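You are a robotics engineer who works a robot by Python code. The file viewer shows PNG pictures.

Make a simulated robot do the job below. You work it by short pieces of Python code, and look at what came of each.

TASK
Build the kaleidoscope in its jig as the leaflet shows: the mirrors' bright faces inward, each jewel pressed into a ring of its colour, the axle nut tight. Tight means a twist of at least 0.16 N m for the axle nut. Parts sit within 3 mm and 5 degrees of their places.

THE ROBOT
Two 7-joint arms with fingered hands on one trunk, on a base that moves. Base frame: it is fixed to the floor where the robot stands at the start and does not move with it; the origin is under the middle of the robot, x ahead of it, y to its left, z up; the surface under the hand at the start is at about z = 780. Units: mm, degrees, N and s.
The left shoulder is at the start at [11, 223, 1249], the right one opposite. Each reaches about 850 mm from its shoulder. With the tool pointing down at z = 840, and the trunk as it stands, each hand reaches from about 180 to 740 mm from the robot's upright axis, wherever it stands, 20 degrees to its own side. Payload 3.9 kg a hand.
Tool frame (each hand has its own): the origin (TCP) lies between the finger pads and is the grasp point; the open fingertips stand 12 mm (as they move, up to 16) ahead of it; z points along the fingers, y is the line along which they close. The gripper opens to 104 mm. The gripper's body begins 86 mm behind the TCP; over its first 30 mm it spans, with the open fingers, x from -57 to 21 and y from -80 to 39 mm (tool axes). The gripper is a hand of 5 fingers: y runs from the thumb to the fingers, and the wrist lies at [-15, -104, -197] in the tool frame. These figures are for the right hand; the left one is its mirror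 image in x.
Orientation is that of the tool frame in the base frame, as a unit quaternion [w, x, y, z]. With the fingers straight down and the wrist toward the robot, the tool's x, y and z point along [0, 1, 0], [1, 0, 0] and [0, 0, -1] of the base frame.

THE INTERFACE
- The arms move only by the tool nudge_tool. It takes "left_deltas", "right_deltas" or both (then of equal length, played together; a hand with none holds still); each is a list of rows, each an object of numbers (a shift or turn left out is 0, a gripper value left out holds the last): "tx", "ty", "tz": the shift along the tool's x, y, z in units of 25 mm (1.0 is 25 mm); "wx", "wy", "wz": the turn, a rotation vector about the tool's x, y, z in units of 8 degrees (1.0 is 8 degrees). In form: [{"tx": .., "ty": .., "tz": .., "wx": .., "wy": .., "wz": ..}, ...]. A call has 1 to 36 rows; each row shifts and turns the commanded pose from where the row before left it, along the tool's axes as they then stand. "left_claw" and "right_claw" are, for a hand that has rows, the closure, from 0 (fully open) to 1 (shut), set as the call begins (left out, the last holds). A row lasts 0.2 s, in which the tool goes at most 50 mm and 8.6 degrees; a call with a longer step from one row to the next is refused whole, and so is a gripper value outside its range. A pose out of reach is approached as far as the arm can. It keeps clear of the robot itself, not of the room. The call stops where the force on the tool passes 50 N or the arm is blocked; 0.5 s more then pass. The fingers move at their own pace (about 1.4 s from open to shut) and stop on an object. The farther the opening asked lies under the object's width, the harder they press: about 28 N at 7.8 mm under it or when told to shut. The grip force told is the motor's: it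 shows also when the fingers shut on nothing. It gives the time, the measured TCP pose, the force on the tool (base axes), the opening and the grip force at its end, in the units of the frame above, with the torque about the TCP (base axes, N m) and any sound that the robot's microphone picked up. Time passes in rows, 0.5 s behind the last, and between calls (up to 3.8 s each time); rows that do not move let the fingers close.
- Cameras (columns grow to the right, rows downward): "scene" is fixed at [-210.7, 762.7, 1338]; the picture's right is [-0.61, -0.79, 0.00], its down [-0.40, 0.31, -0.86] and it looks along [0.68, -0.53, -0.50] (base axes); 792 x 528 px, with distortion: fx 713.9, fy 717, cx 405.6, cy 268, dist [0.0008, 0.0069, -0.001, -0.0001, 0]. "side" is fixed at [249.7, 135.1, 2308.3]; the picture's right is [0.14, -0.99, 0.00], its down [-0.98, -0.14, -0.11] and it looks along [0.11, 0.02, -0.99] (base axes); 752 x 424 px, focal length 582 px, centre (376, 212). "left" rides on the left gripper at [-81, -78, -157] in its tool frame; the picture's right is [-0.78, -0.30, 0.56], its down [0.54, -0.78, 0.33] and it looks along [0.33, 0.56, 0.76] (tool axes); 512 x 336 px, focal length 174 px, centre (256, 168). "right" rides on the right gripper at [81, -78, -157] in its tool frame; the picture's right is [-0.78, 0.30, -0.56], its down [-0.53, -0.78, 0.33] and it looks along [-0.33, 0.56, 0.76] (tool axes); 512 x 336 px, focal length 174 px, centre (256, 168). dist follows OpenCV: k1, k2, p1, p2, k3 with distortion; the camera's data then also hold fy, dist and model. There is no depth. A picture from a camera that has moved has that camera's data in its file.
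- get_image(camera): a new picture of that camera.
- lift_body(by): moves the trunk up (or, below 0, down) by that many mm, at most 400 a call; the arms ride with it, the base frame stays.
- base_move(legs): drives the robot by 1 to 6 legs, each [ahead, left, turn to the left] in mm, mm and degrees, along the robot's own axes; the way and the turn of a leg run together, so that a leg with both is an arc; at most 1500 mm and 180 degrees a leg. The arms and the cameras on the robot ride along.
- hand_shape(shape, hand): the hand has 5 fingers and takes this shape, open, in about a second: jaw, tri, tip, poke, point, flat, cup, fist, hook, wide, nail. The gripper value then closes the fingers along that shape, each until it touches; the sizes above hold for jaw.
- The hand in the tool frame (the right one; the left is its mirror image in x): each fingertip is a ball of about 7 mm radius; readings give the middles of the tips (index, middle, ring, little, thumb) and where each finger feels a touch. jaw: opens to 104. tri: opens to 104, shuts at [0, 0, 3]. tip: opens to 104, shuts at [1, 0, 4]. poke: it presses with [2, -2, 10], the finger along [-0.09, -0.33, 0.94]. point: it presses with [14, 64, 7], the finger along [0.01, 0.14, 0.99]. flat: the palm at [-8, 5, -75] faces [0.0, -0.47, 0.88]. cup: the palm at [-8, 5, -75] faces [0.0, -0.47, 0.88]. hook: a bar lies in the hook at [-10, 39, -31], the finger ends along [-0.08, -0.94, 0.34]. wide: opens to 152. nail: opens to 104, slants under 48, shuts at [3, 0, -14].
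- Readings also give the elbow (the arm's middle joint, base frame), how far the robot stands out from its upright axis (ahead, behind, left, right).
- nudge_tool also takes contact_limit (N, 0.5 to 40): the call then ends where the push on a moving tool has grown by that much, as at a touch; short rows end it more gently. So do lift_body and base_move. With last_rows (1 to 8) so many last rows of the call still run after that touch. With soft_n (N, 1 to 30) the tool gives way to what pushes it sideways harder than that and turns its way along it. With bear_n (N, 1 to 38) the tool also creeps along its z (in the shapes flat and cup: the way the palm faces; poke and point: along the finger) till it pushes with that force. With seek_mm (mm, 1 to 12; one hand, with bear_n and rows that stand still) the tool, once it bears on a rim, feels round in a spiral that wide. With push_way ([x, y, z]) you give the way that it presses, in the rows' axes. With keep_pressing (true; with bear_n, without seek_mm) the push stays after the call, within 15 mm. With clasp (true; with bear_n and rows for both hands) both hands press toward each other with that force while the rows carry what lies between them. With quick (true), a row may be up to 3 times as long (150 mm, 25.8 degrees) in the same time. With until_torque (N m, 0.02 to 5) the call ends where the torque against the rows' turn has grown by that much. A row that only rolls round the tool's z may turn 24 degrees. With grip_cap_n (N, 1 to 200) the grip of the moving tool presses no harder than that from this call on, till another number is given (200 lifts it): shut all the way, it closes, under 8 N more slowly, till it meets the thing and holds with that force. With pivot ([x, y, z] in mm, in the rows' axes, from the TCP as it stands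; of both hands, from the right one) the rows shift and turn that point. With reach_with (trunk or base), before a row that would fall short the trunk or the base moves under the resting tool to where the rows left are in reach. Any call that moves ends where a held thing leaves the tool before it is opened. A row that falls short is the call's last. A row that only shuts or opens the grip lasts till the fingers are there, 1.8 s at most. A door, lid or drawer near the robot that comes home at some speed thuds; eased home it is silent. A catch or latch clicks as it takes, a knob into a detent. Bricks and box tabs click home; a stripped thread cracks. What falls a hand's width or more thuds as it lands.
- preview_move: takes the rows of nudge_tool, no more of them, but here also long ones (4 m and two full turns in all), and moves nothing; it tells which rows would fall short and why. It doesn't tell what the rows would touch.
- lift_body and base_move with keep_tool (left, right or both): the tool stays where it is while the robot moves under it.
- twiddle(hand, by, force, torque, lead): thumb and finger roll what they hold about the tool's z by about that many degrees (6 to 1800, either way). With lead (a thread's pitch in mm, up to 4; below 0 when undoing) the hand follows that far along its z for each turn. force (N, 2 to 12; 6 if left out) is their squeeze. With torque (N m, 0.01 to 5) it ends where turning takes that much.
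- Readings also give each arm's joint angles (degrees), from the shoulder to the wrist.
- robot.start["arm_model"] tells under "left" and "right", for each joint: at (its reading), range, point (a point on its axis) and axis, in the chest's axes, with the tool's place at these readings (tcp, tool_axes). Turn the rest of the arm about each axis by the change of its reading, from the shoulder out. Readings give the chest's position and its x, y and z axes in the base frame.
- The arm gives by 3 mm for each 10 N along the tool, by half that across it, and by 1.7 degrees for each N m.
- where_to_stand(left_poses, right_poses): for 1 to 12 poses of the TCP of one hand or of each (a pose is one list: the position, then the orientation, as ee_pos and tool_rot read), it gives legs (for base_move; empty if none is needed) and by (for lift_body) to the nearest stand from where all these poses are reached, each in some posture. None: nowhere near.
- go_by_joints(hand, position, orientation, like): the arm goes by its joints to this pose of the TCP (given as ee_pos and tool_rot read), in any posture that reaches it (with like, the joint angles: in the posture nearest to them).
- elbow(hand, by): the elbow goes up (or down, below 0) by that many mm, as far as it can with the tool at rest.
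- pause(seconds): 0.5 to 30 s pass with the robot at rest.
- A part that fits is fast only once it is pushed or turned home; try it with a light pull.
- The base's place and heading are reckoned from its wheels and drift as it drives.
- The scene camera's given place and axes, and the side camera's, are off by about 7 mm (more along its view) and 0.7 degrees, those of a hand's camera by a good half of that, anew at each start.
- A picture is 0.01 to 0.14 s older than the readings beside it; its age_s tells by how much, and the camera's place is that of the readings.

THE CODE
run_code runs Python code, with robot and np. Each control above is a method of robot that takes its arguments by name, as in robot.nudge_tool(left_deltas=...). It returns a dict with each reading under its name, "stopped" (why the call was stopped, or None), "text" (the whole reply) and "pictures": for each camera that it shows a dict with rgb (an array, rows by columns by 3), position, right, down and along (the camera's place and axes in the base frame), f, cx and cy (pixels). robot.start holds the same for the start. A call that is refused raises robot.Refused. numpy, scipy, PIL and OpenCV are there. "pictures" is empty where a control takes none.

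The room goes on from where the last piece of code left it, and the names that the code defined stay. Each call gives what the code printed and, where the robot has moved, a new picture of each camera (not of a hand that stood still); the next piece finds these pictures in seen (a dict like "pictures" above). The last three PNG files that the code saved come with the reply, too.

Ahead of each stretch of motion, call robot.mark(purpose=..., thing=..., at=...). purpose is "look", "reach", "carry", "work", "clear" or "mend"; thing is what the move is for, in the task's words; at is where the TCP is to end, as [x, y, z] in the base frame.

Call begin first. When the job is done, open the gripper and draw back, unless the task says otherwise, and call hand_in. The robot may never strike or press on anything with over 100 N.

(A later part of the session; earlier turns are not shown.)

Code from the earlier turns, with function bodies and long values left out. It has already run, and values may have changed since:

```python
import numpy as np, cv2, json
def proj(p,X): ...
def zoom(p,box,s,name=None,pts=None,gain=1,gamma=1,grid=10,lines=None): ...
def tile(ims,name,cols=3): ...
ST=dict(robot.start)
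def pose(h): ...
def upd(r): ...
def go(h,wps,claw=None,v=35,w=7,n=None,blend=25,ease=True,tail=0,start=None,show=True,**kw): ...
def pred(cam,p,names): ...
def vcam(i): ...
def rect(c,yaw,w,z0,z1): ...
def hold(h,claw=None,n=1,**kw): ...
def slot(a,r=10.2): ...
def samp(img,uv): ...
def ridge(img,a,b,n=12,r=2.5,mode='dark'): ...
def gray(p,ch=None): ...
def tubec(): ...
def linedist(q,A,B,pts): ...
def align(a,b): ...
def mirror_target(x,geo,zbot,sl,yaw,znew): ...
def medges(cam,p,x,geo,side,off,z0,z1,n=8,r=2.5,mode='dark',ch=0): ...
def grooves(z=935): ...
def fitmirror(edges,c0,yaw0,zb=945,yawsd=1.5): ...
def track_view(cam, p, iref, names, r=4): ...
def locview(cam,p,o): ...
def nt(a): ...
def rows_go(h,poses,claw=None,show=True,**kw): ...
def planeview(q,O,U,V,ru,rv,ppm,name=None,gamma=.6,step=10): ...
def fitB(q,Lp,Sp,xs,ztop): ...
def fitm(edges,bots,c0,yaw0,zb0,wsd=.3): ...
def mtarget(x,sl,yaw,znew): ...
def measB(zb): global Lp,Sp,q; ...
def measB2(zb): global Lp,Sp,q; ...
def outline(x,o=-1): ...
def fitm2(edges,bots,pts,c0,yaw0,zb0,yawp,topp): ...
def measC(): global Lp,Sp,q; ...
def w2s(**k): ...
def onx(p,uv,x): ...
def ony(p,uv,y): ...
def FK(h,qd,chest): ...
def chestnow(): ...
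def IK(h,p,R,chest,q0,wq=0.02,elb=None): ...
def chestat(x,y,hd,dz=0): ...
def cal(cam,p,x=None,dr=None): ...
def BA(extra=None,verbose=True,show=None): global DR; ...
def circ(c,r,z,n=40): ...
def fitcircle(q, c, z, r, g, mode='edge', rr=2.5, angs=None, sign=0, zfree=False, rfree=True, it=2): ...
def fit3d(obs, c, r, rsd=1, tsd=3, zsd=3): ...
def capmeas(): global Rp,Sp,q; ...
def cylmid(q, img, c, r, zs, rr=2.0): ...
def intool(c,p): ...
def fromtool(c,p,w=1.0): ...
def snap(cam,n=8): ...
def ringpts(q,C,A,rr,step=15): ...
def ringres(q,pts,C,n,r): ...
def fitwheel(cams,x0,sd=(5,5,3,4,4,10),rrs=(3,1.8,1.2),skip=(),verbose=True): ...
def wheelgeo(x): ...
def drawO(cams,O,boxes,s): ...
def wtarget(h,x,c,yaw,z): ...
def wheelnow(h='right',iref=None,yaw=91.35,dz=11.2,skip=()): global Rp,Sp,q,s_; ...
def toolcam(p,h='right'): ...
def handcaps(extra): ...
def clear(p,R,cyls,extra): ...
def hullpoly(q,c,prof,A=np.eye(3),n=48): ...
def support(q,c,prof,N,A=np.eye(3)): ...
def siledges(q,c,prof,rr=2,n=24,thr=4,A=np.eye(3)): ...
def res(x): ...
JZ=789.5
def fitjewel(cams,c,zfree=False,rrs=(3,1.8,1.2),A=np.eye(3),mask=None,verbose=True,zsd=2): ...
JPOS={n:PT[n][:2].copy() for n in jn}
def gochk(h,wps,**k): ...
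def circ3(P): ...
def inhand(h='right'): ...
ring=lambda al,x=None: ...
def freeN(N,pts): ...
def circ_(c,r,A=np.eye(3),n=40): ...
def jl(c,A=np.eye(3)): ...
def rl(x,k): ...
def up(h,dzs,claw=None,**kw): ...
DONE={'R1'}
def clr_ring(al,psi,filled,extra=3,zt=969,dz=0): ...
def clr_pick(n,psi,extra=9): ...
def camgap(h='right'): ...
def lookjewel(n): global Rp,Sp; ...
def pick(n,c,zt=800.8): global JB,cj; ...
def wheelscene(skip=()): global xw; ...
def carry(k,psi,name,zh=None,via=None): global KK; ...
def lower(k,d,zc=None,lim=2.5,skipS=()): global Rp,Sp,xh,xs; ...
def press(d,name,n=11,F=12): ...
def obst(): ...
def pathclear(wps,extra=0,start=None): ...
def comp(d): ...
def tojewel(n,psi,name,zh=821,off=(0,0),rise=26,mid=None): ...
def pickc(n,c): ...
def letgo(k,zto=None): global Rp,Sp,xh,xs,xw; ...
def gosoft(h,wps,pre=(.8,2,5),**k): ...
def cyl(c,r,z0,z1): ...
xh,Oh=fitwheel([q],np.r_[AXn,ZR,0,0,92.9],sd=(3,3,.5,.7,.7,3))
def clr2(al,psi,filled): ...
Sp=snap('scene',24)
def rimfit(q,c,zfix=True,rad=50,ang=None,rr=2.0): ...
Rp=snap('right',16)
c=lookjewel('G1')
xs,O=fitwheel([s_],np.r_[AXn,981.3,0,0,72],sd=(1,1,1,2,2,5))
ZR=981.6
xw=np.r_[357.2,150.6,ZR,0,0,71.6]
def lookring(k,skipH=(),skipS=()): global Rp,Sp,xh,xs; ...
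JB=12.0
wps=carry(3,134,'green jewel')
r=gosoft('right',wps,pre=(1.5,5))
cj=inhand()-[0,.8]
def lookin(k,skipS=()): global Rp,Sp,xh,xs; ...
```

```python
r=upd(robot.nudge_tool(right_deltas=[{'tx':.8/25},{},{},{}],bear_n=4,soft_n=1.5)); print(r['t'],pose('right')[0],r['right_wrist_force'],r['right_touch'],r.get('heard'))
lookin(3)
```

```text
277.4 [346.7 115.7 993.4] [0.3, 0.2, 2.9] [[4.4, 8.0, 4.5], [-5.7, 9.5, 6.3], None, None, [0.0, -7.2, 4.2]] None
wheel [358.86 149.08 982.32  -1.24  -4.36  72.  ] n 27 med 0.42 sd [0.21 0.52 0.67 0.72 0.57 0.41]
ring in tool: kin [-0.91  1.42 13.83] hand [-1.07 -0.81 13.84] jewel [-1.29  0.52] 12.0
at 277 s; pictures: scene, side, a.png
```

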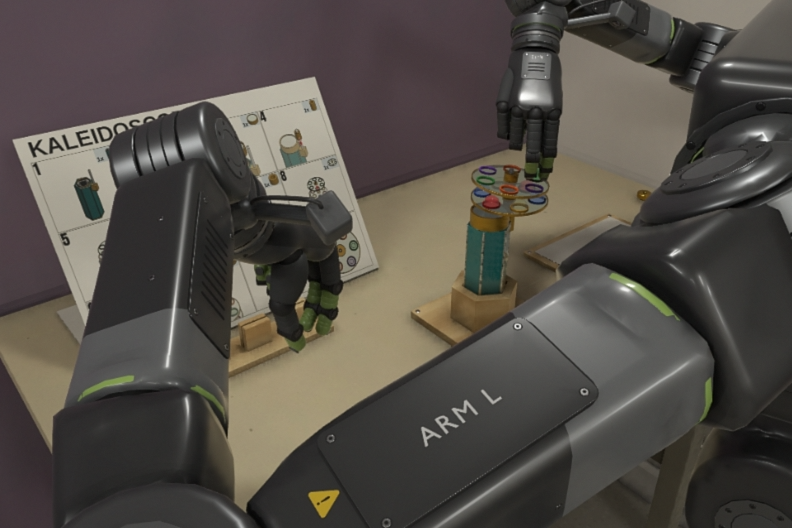

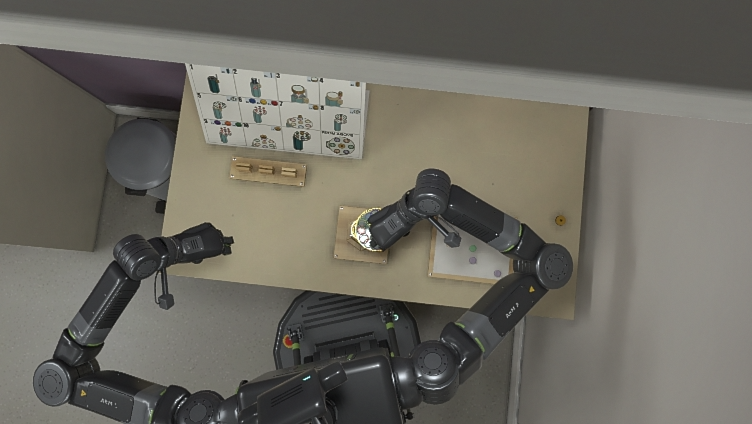

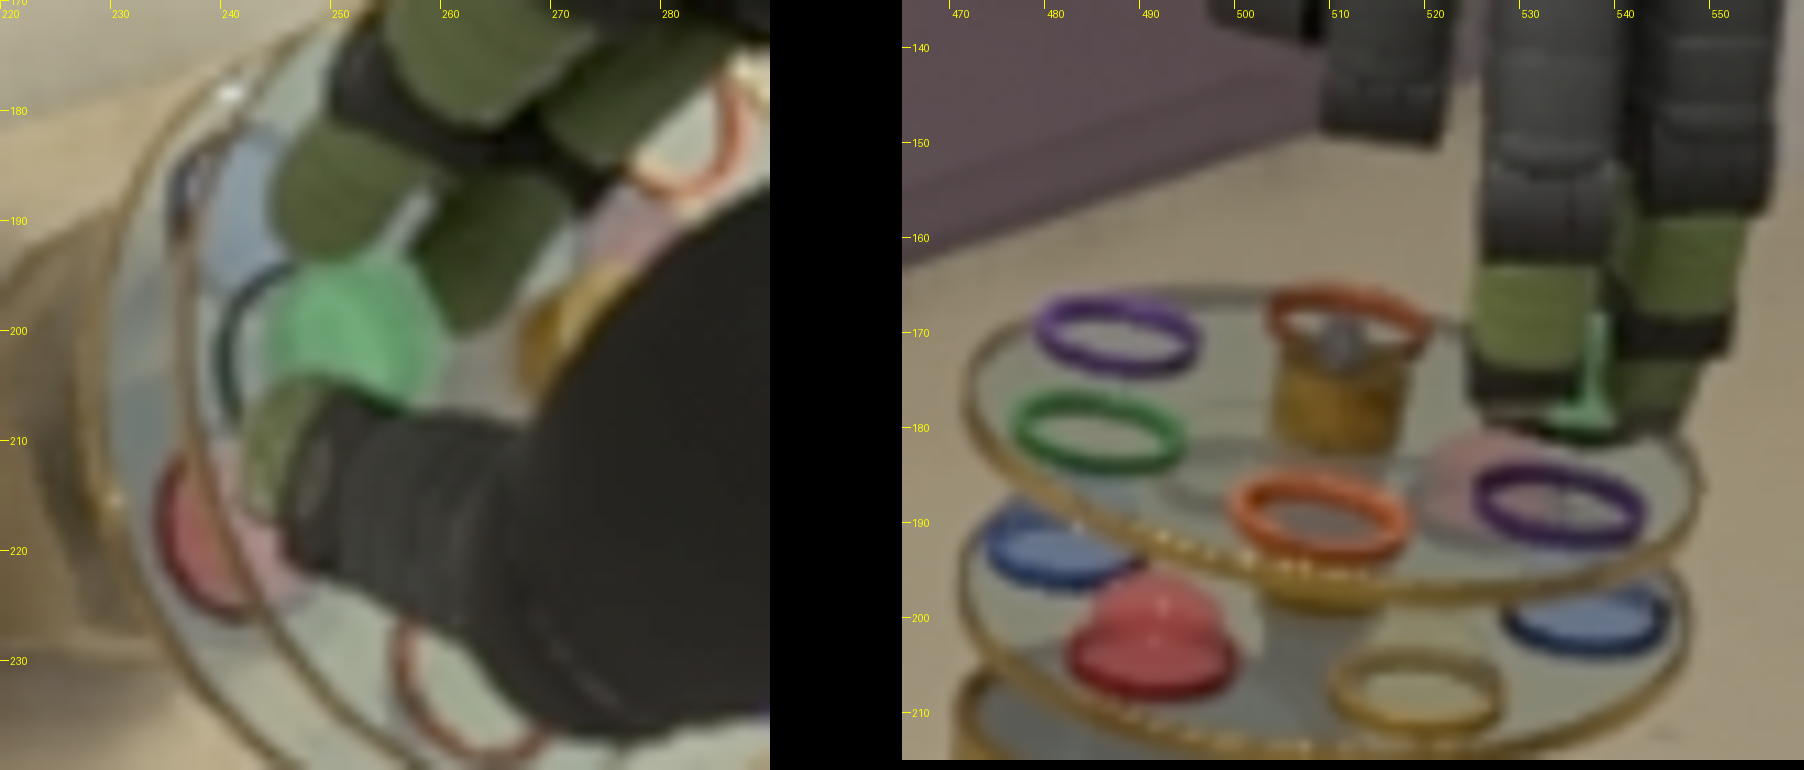

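```python
def letgo(k,zto=None):
    global Rp,Sp,xs,xh,xw
    p,R=pose('right'); dz=(ZR+24.5 if zto is None else zto)-p[2]
    up('right',[0,dz*.2,dz*.4,dz*.4],claw=1-(ST['right_opening']+6)/104)
    Rp=snap('right',16); Sp=snap('scene',16); q=cal('right',Rp); p,R=pose('right')
    xs=np.r_[xw[:2],ZR,0,0,xs[5]]; xh,Oh=fitwheel([q],xs,sd=(3,3,.5,.5,.5,3)); xs[5]=xh[5]
    rs,rh=wheelgeo(xs)[1][k],wheelgeo(xh)[1][k]
    print('ring in tool: kin',R.T@(rs-p),'hand',R.T@(rh-p))
    tile([zoom(Rp,(220,170,290,240),11,gamma=.7),zoom(Sp,(465,135,560,215),9.5,gamma=.8)],'a.png')
    return (R.T@(rs-p)+2*R.T@(rh-p))[:2]/3
d=letgo(3,zto=ZR+26)
```

```text
t 279.2 None [ 347.   114.2 1005.3] F [-0.5, -0.3, -0.4] open 15.5 touch None heard None
wheel [359.29 148.58 982.79   0.12  -0.38  71.46] n 34 med 0.67 sd [0.19 0.7  0.96 0.49 0.59 0.33]
ring in tool: kin [-1.51  2.99 23.7 ] hand [-1.62  0.08 22.72]
at 279 s; pictures: scene, right, side, a.png
```

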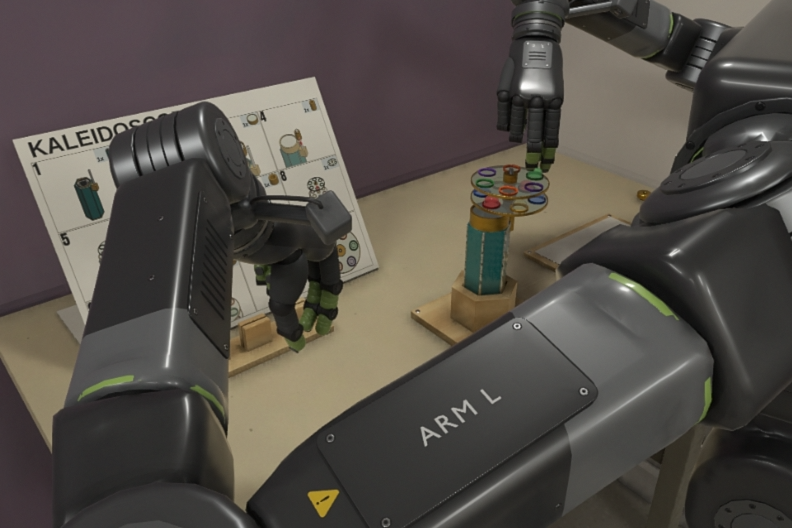

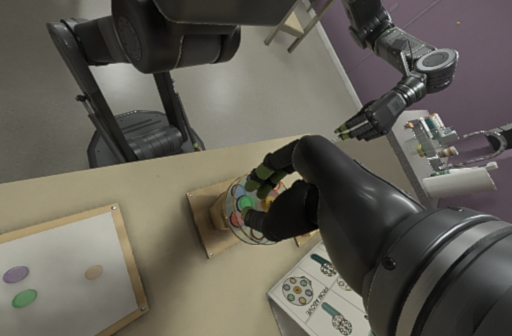

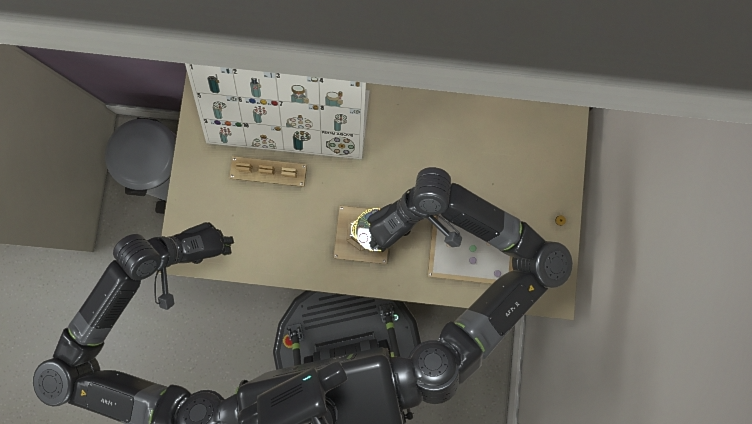

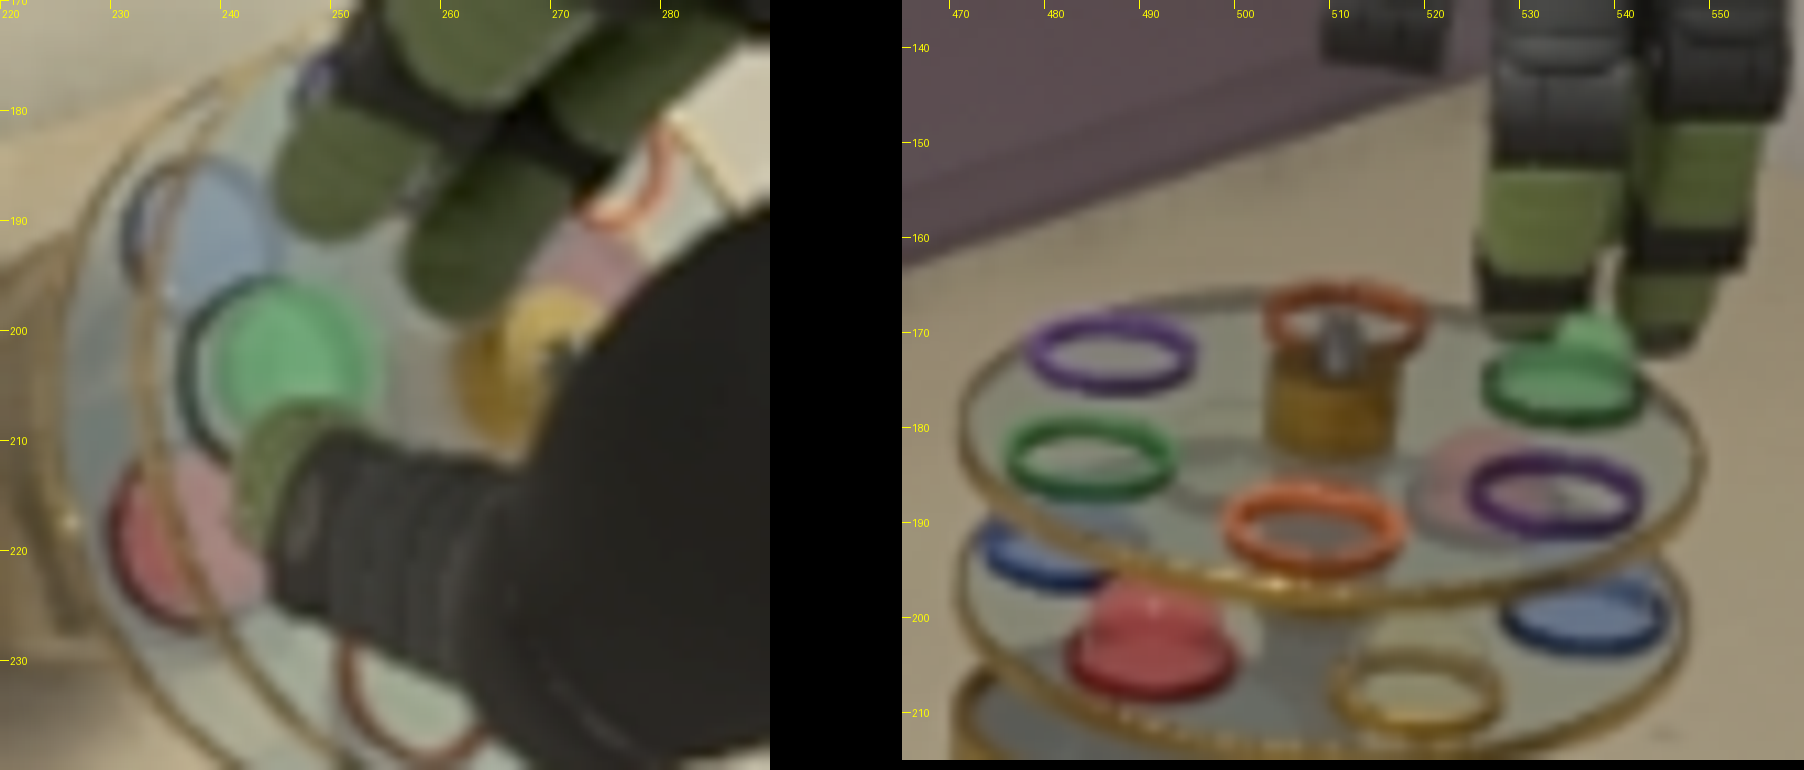

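```python
def press(d,name,n=11,F=11):
    p,R=pose('right'); robot.mark(purpose='work',thing=name,at=[p[0],p[1],p[2]-9])
    s=np.array(d)-[-.7,0]; rows=[{'tx':float(s[0]/25),'ty':float(s[1]/25)}]+[{} for i in range(n-1)]
    r=upd(robot.nudge_tool(right_deltas=rows,right_claw=1.0,grip_cap_n=12,bear_n=F))
    print(r['t'],r['stopped'],pose('right')[0],'F',r['right_wrist_force'],r.get('right_touch'),'HEARD',r.get('heard'))
    Rp=snap('right',8); Sp=snap('scene',8)
    tile([zoom(Rp,(220,170,290,240),11,gamma=.7),zoom(Sp,(465,135,560,215),9.5,gamma=.8)],'a.png'); return r
r=press([-1.7,.6],'green jewel')
```

```text
281.5 None [347.1 117.2 996.8] F [0.8, 0.0, 11.6] [None, None, None, None, [0.4, -2.7, 6.2]] HEARD snap
at 282 s; pictures: scene, right, side, a.png
```

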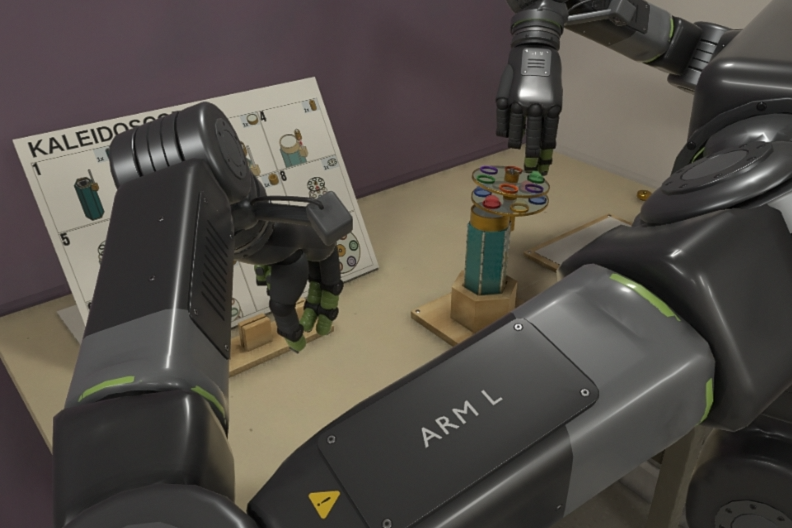

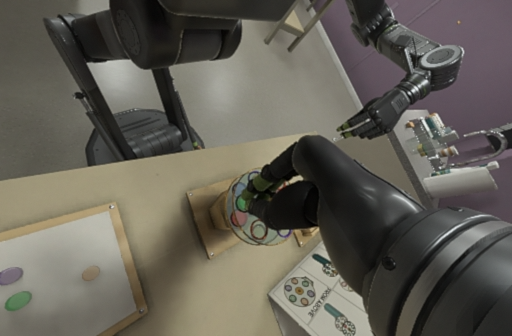

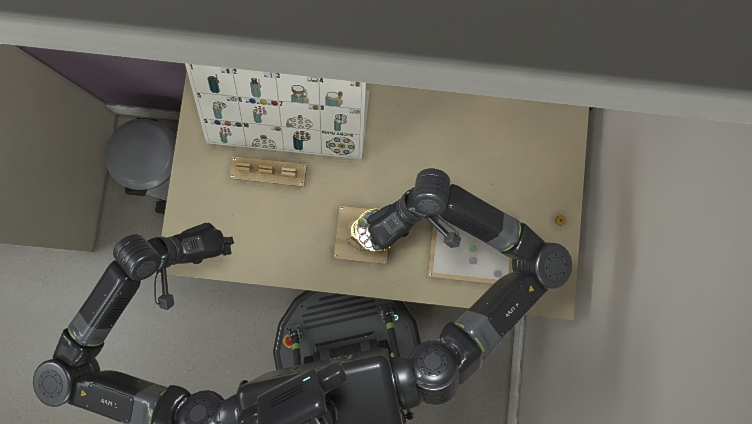

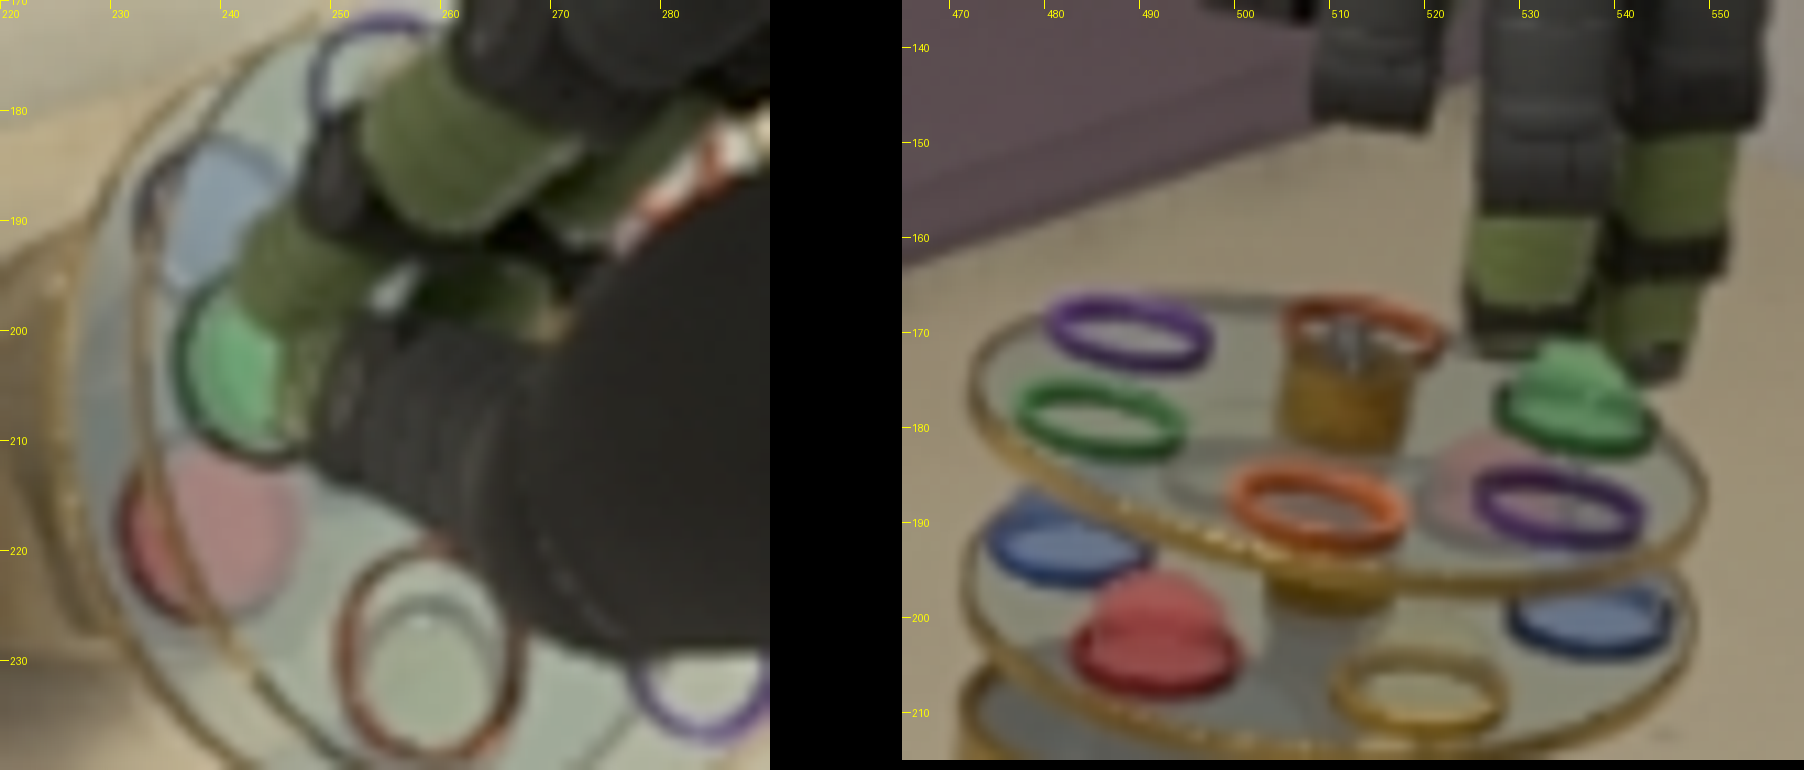

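```python
def lookjewel(n):
    global Rp,Sp
    Rp=snap('right',16); Sp=snap('scene',12); q=cal('right',Rp); p,R=pose('right')
    c,O=fitjewel([q],np.r_[JPOS[n],JZ]); print('map',JPOS[n],'in tool',R.T@(c-p),'map in tool',R.T@(np.r_[JPOS[n],JZ]-p))
    tile([zoom(Rp,(150,120,330,280),4.8,gamma=.7,pts=np.r_[O[0][2],proj(q,[np.r_[v,796] for k,v in JPOS.items() if k not in DONE])]),zoom(Sp,(465,145,560,225),9.5,gamma=.8)],'a.png'); return c
def rewheel():
    global xw
    x=wheelscene(); xw=np.r_[x[:2],ZR,0,0,x[5]]
xw[5]=70
wps=tojewel('P1',97,'purple jewel',off=(-2,-2),rise=26)
assert pathclear(wps,extra=5.5)>3
FILLED=[3]
r=gochk('right',wps,claw=.81,v=34,w=6.5,blend=20)
c=lookjewel('P1'); rewheel()
```

```text
min clearance 6.5 at [346.98 117.08 998.41]
rows 13 err [ 0.48 -0.17 -2.7 ] rot err [-0.36  0.21 -0.  ]
t 285.4 stopped: None {"right joints allow a turn about the tool's z of": [90.0, -140.0]}
  right [ 327.8 -107.1  818.3] yaw 97.0 z [-0.004, -0.006, -1.0] F [0.5, -0.8, -0.3] M [0.0, -0.02, 0.04] open 18.7 grip 0.1 
    q [39.4, 106.0, -77.5, 115.6, 136.0, -43.4, -100.6] elbow [156.4, -314.4, 1215.2]
jewel [ 328.72 -106.95  789.5 ] n [19] med 0.50
map [ 327.33 -107.83] in tool [-1.06  0.21 28.79] map in tool [ 0.43 -0.5  28.81]
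wheel [357.35 151.01 981.54  -0.05  -0.04  68.76] n 131 med 0.52 sd [0.31 0.34 0.19 0.16 0.16 0.32]
at 285 s; pictures: scene, right, side, a.png
```

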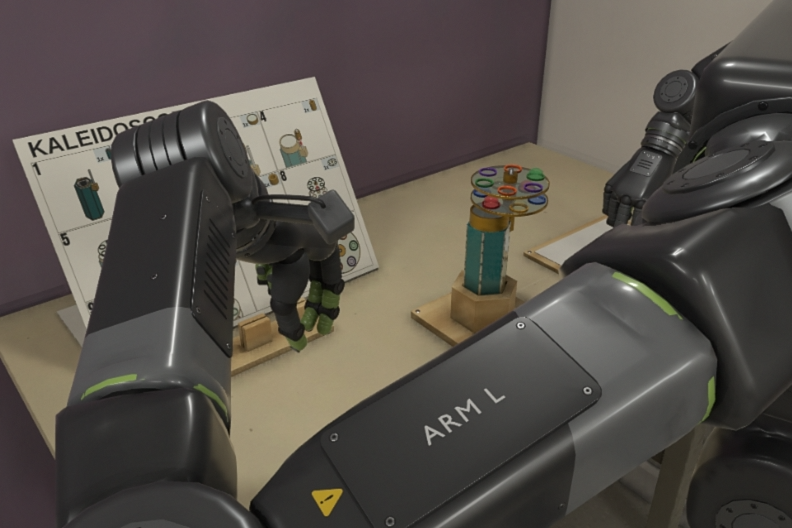

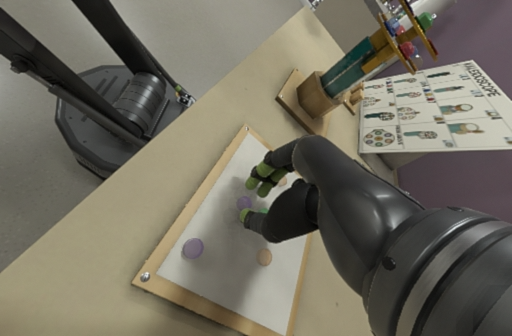

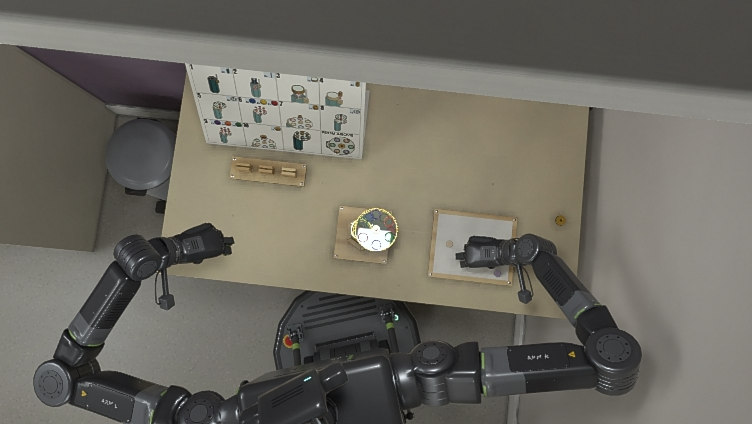

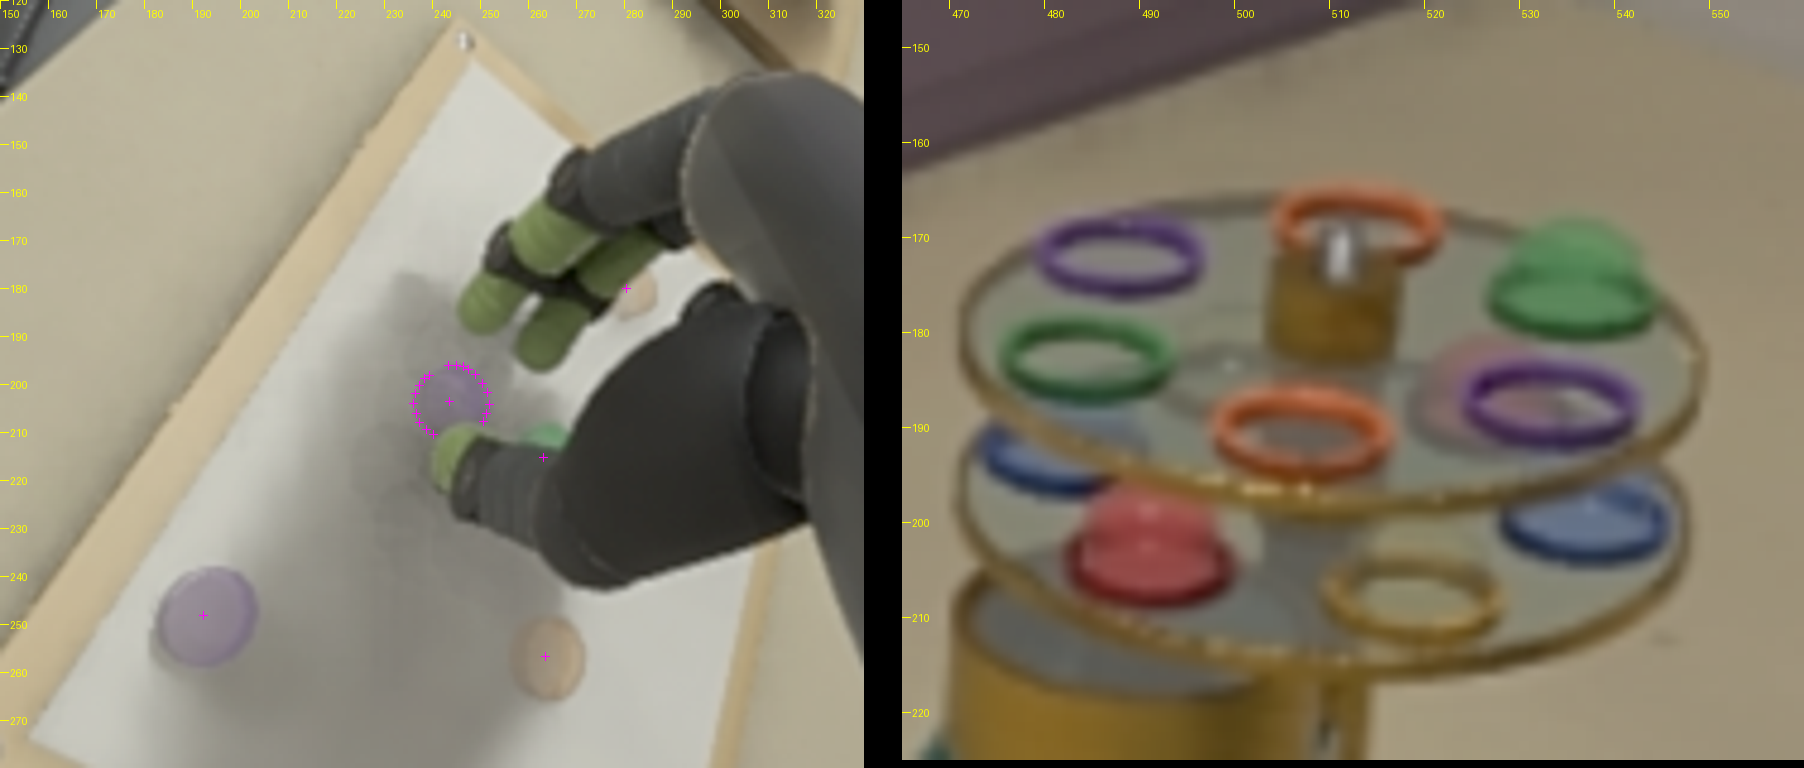

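```python
r=pick('P1',(c*2+np.r_[JPOS['P1'],JZ])/3,zt=800.9)
```

```text
287.1 stopped in row 4 (right hand): the force on the tool changed by as much as was asked; the commanded pose now lies on the row's line, as far along as the tool got [ 328.1 -108.5  802.4] want [ 328.25 -106.34] F [0.5, -0.4, -0.1]
t 288.0 stopped: None {'left_mean force': [0.07, 0.2, 0.05], 'right_mean force': [0.08, 0.32, 0.36], 'right_touch': [[5.8, 7.6, 3.5], [-5.9, 9.7, 3.6], None, None, [0.4, -6.8, 4.6]], "right joints allow a turn about the tool's z of": [90.0, -150.0]}
  right [ 328.2 -108.5  802.4] yaw 97.0 z [0.006, 0.0, -1.0] F [-0.4, 0.2, 0.3] M [0.03, 0.01, -0.02] open 11.5 grip 7.1 
    q [39.2, 104.2, -79.5, 114.1, 136.6, -41.6, -102.9] elbow [162.2, -315.0, 1207.4]
  tips [[9.4, 12.3, 4.4], [-8.2, 14.0, 3.9], [-25.3, -6.7, -57.5], [-36.5, -8.3, -64.3], [0.3, -12.1, 2.8]]
tips circle [-0.47  2.08] 14.204516031615608
JB 12.899999999999977
jewel [ 328.96 -107.89  789.5 ] n [17] med 1.01
in tool [-0.75  0.51 12.9 ]
at 288 s; pictures: scene, right, side, a.png
```

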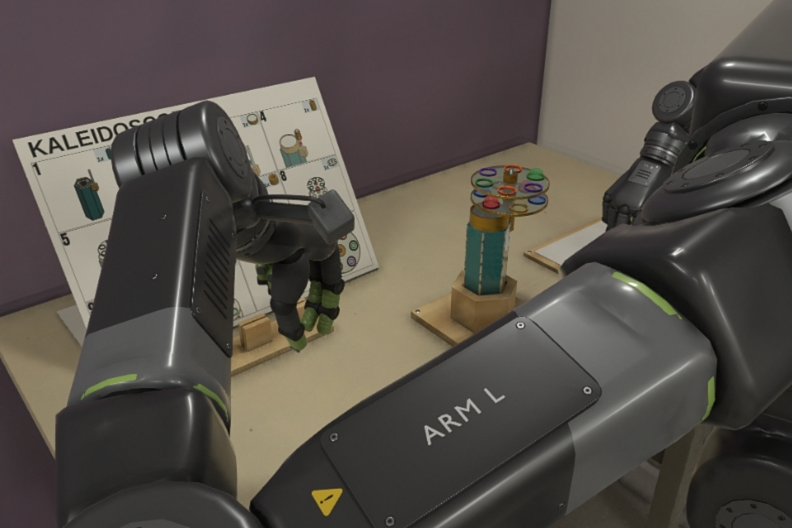

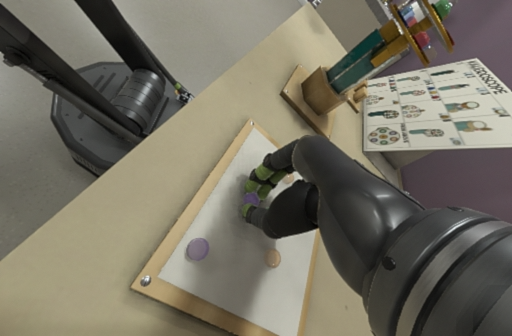

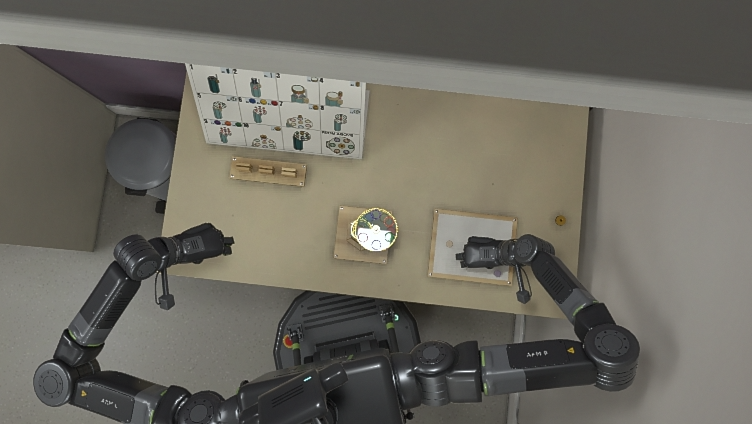

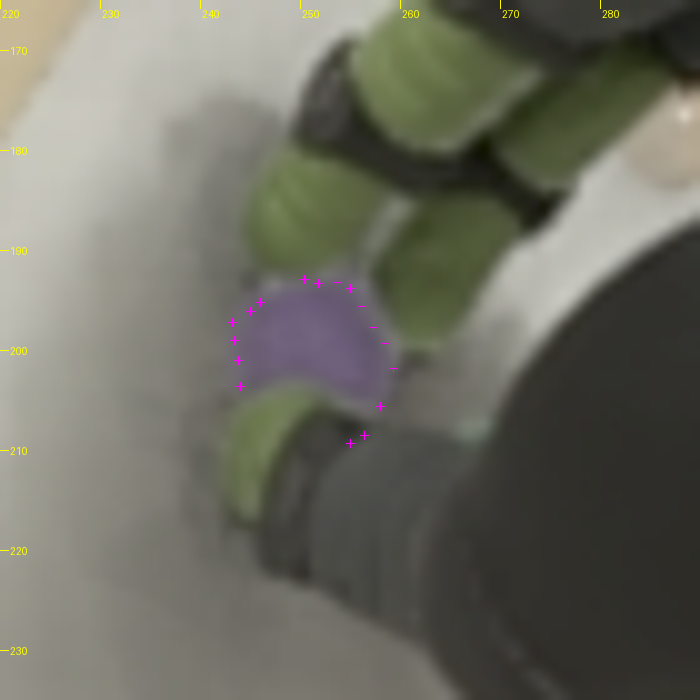

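```python
cj=np.array([-.5,1.3]); JB=12.4
print([(ps,round(float(clr2(xw[5]+120,ps,[xw[5]+180])),1)) for ps in range(75,105,5)])
wps=carry(2,88,'purple jewel',via=lambda tg,Rt,Rm:[(np.r_[tg[0]-4,55,tg[2]+18],Rm),(tg+[-2,-6,15],Rt)]); assert pathclear(wps)>5
r=gosoft('right',wps,pre=(1.5,5)); print(r['right_touch'],camgap()); cj=inhand()-[0,.8]
d=lookring(2)
```

```text
[(75, 7.1), (80, 8.5), (85, 8.8), (90, 7.3), (95, 5.9), (100, 4.6)]
min clearance 11.1 at [ 322.22  144.4  1001.6 ]
err [0.08 0.4  1.2 ]
t 292.8 stopped: None {'right_touch': [[5.7, 8.3, 4.7], [-7.2, 7.8, 3.7], None, None, [-0.3, -6.9, 5.0]], "right joints allow a turn about the tool's z of": [10.0, -200.0]}
  right [ 322.3  144.8 1002.8] yaw 88.3 z [-0.004, 0.006, -1.0] F [-1.4, -0.1, -0.7] M [0.05, 0.0, -0.02] open 11.1 grip 7.0 
    q [48.1, 63.1, -29.3, 139.2, 93.4, -79.2, -1.7] elbow [297.4, -229.2, 1064.9]
[[5.7, 8.3, 4.7], [-7.2, 7.8, 3.7], None, None, [-0.3, -6.9, 5.0]] 107.14329518633326
tips circle [-0.6   1.69] 13.819839472862952
wheel [358.33 149.94 982.44  -0.01  -0.02  68.86] n 55 med 0.32 sd [0.34 0.21 0.53 0.25 0.26 0.22]
jewel [322.61 146.21 990.41] n [17] med 0.94
ring in tool: kin [-0.52  0.77 21.2 ] hand [-1.54 -0.33 20.36]  jewel in tool: tips [-0.6   1.39] hand [-0.32  1.34 12.4 ]
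at 293 s; pictures: scene, right, side, a.png
```

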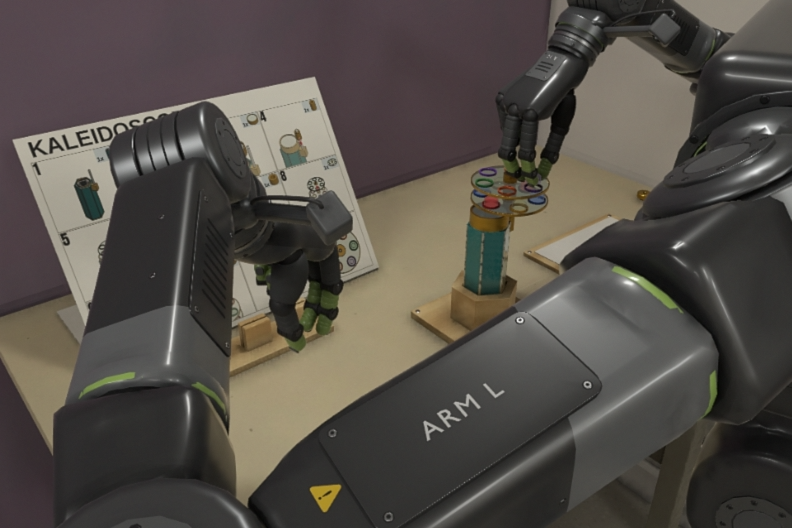

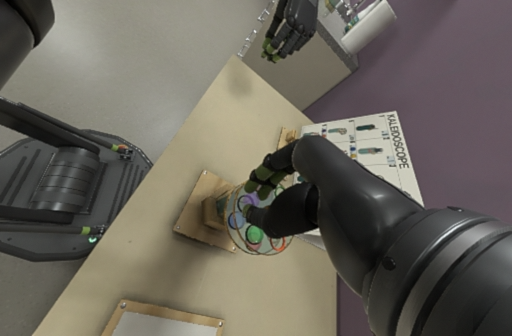

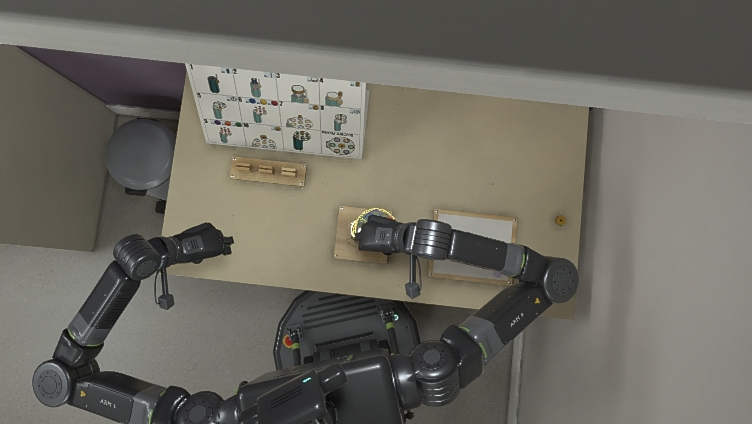

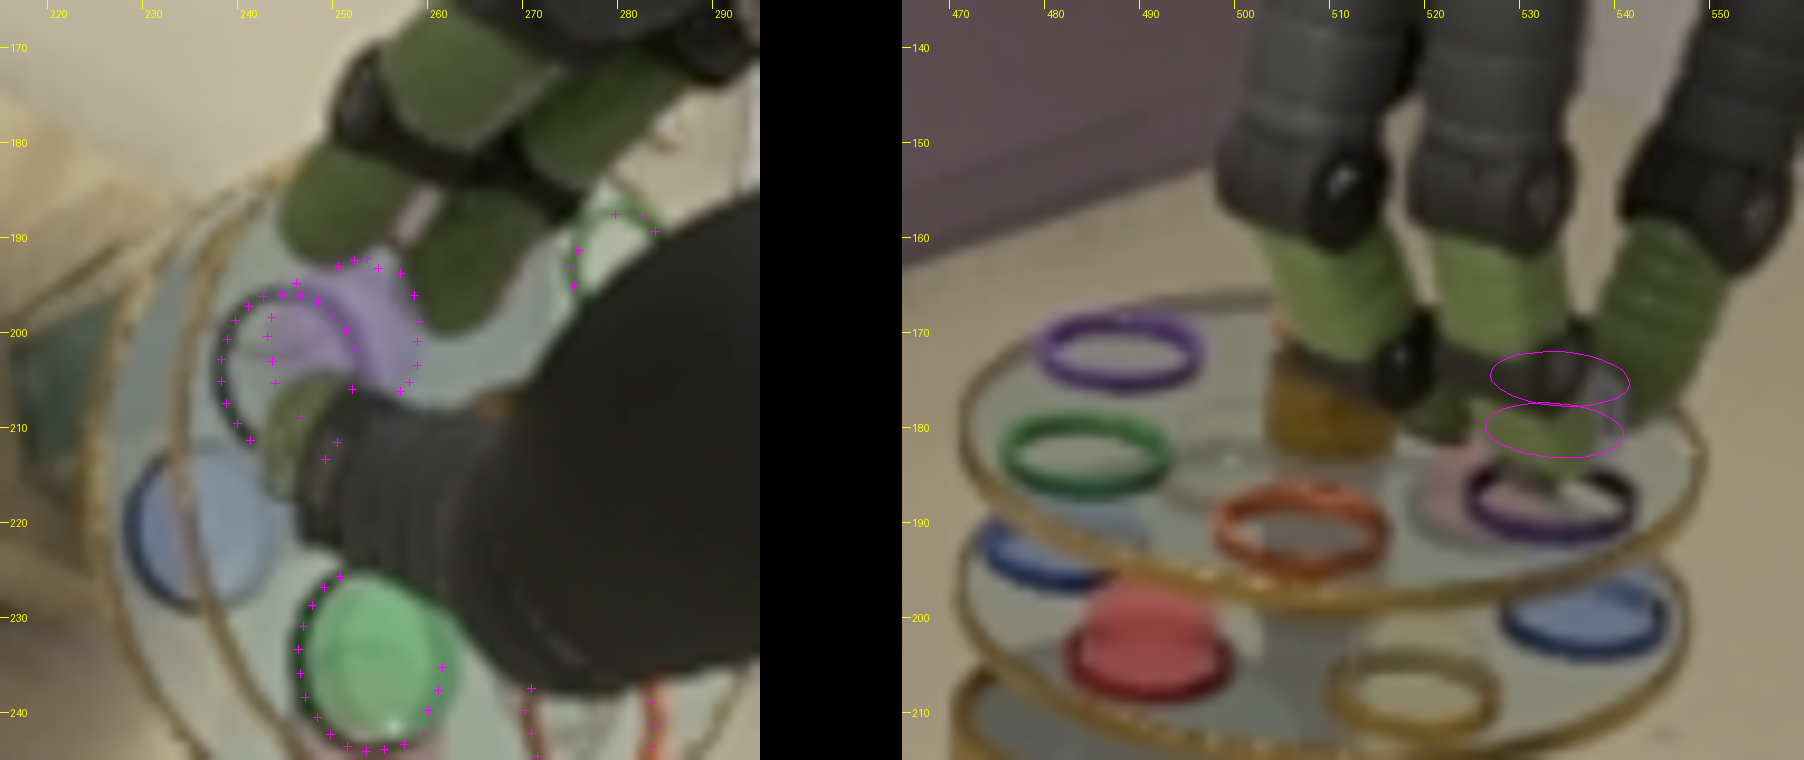

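```python
lower(2,comp([-.7,-1.3]))
```

```text
shift [-0.75 -1.01]
294.5 stopped in row 6 (right hand): the force on the tool changed by as much as was asked; the commanded pose now lies on the row's line, as far along as the tool got [322.7 145.5 992.4] want [323.02 143.76] F [0.6, 0.5, 0.7] [[5.9, 7.7, 4.1], [-6.4, 8.2, 5.2], None, None, [0.3, -6.5, 4.3]] None
wheel [358.3  149.85 982.27  -3.83  -0.11  68.06] n 46 med 0.32 sd [0.36 0.2  0.53 0.44 0.45 0.24]
ring in tool: kin [-0.13  0.55 12.83] hand [-1.09 -0.59 12.45] jewel [-0.6   1.39] 12.4
at 295 s; pictures: scene, right, side, a.png
```

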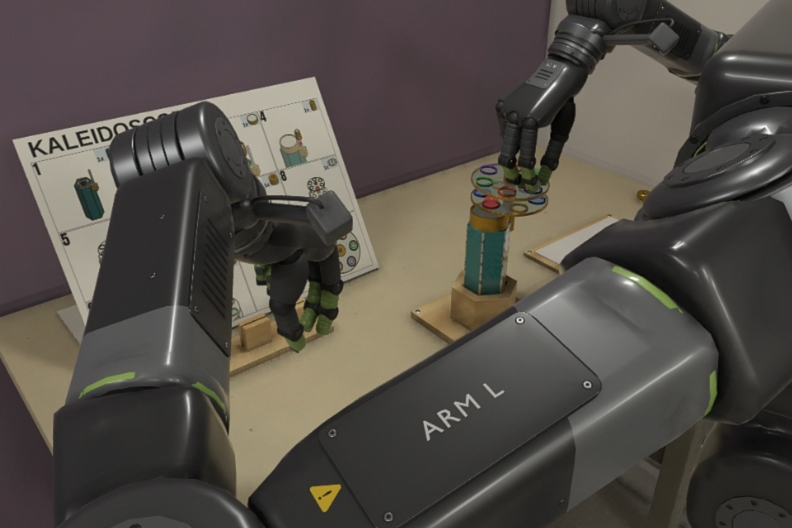

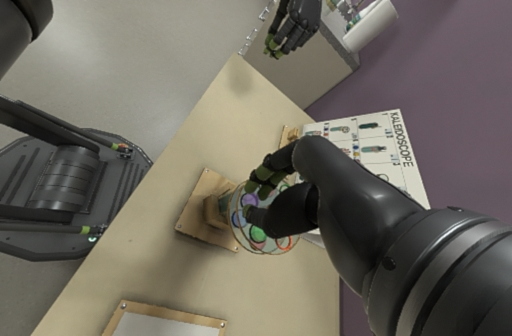

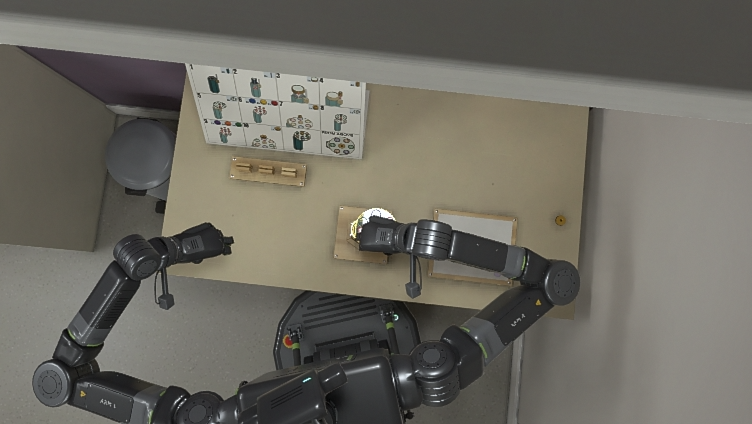

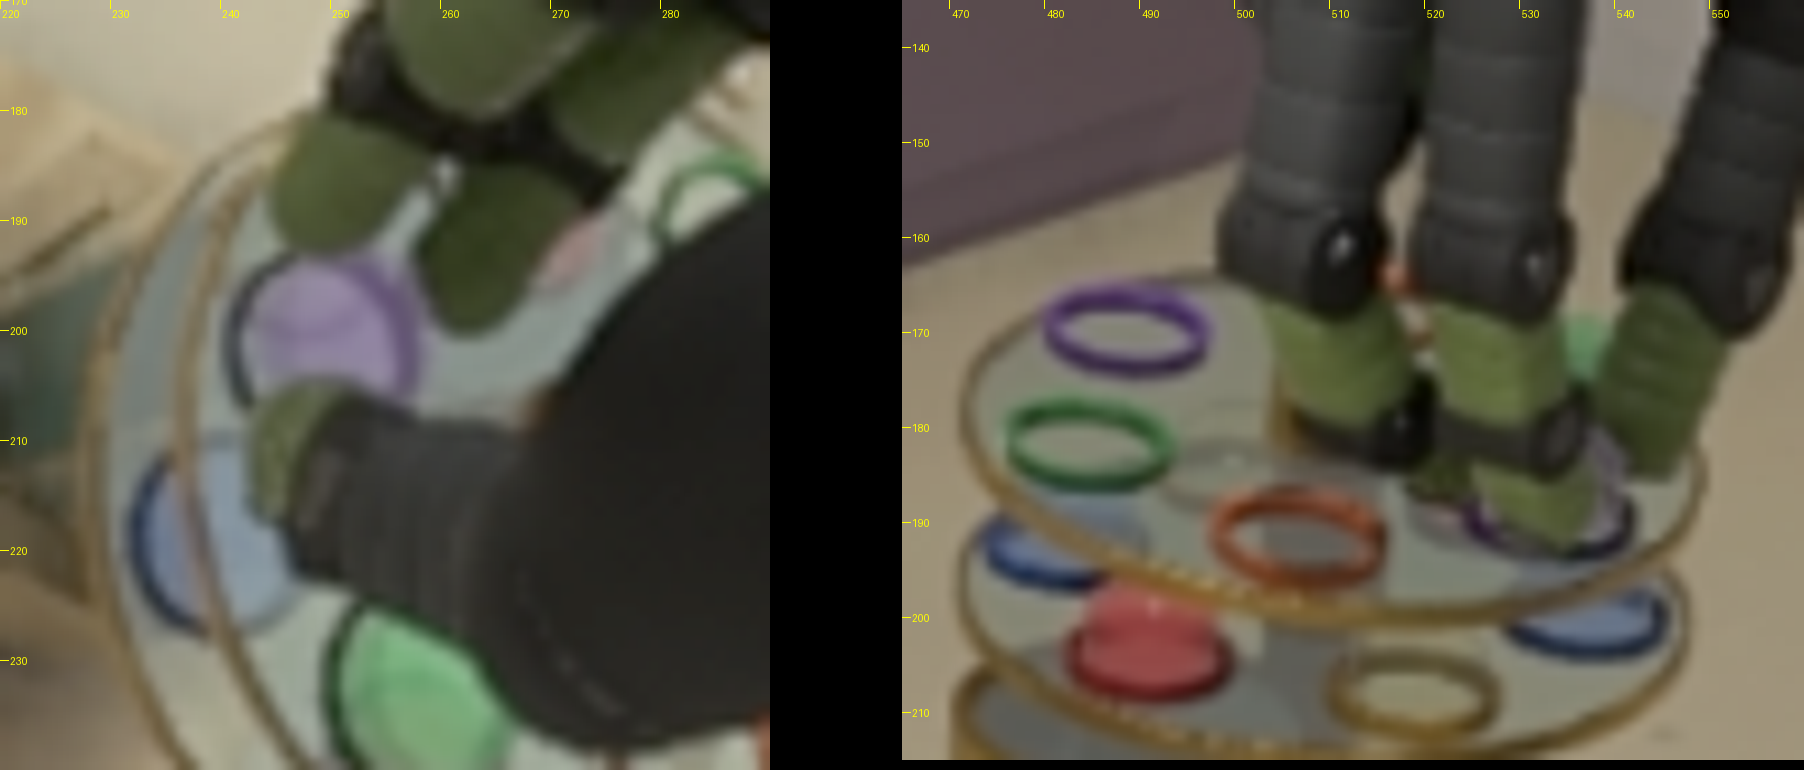

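```python
d=letgo(2)
```

```text
t 296.3 None [ 321.6  143.6 1005.4] F [0.1, 0.0, -1.1] open 15.2 touch None heard None
wheel [357.52 148.93 981.75   0.11  -0.07  66.9 ] n 56 med 0.32 sd [0.29 0.19 0.41 0.36 0.33 0.27]
ring in tool: kin [-1.01  3.1  23.81] hand [-1.23  1.02 23.59]
at 296 s; pictures: scene, right, side, a.png
```

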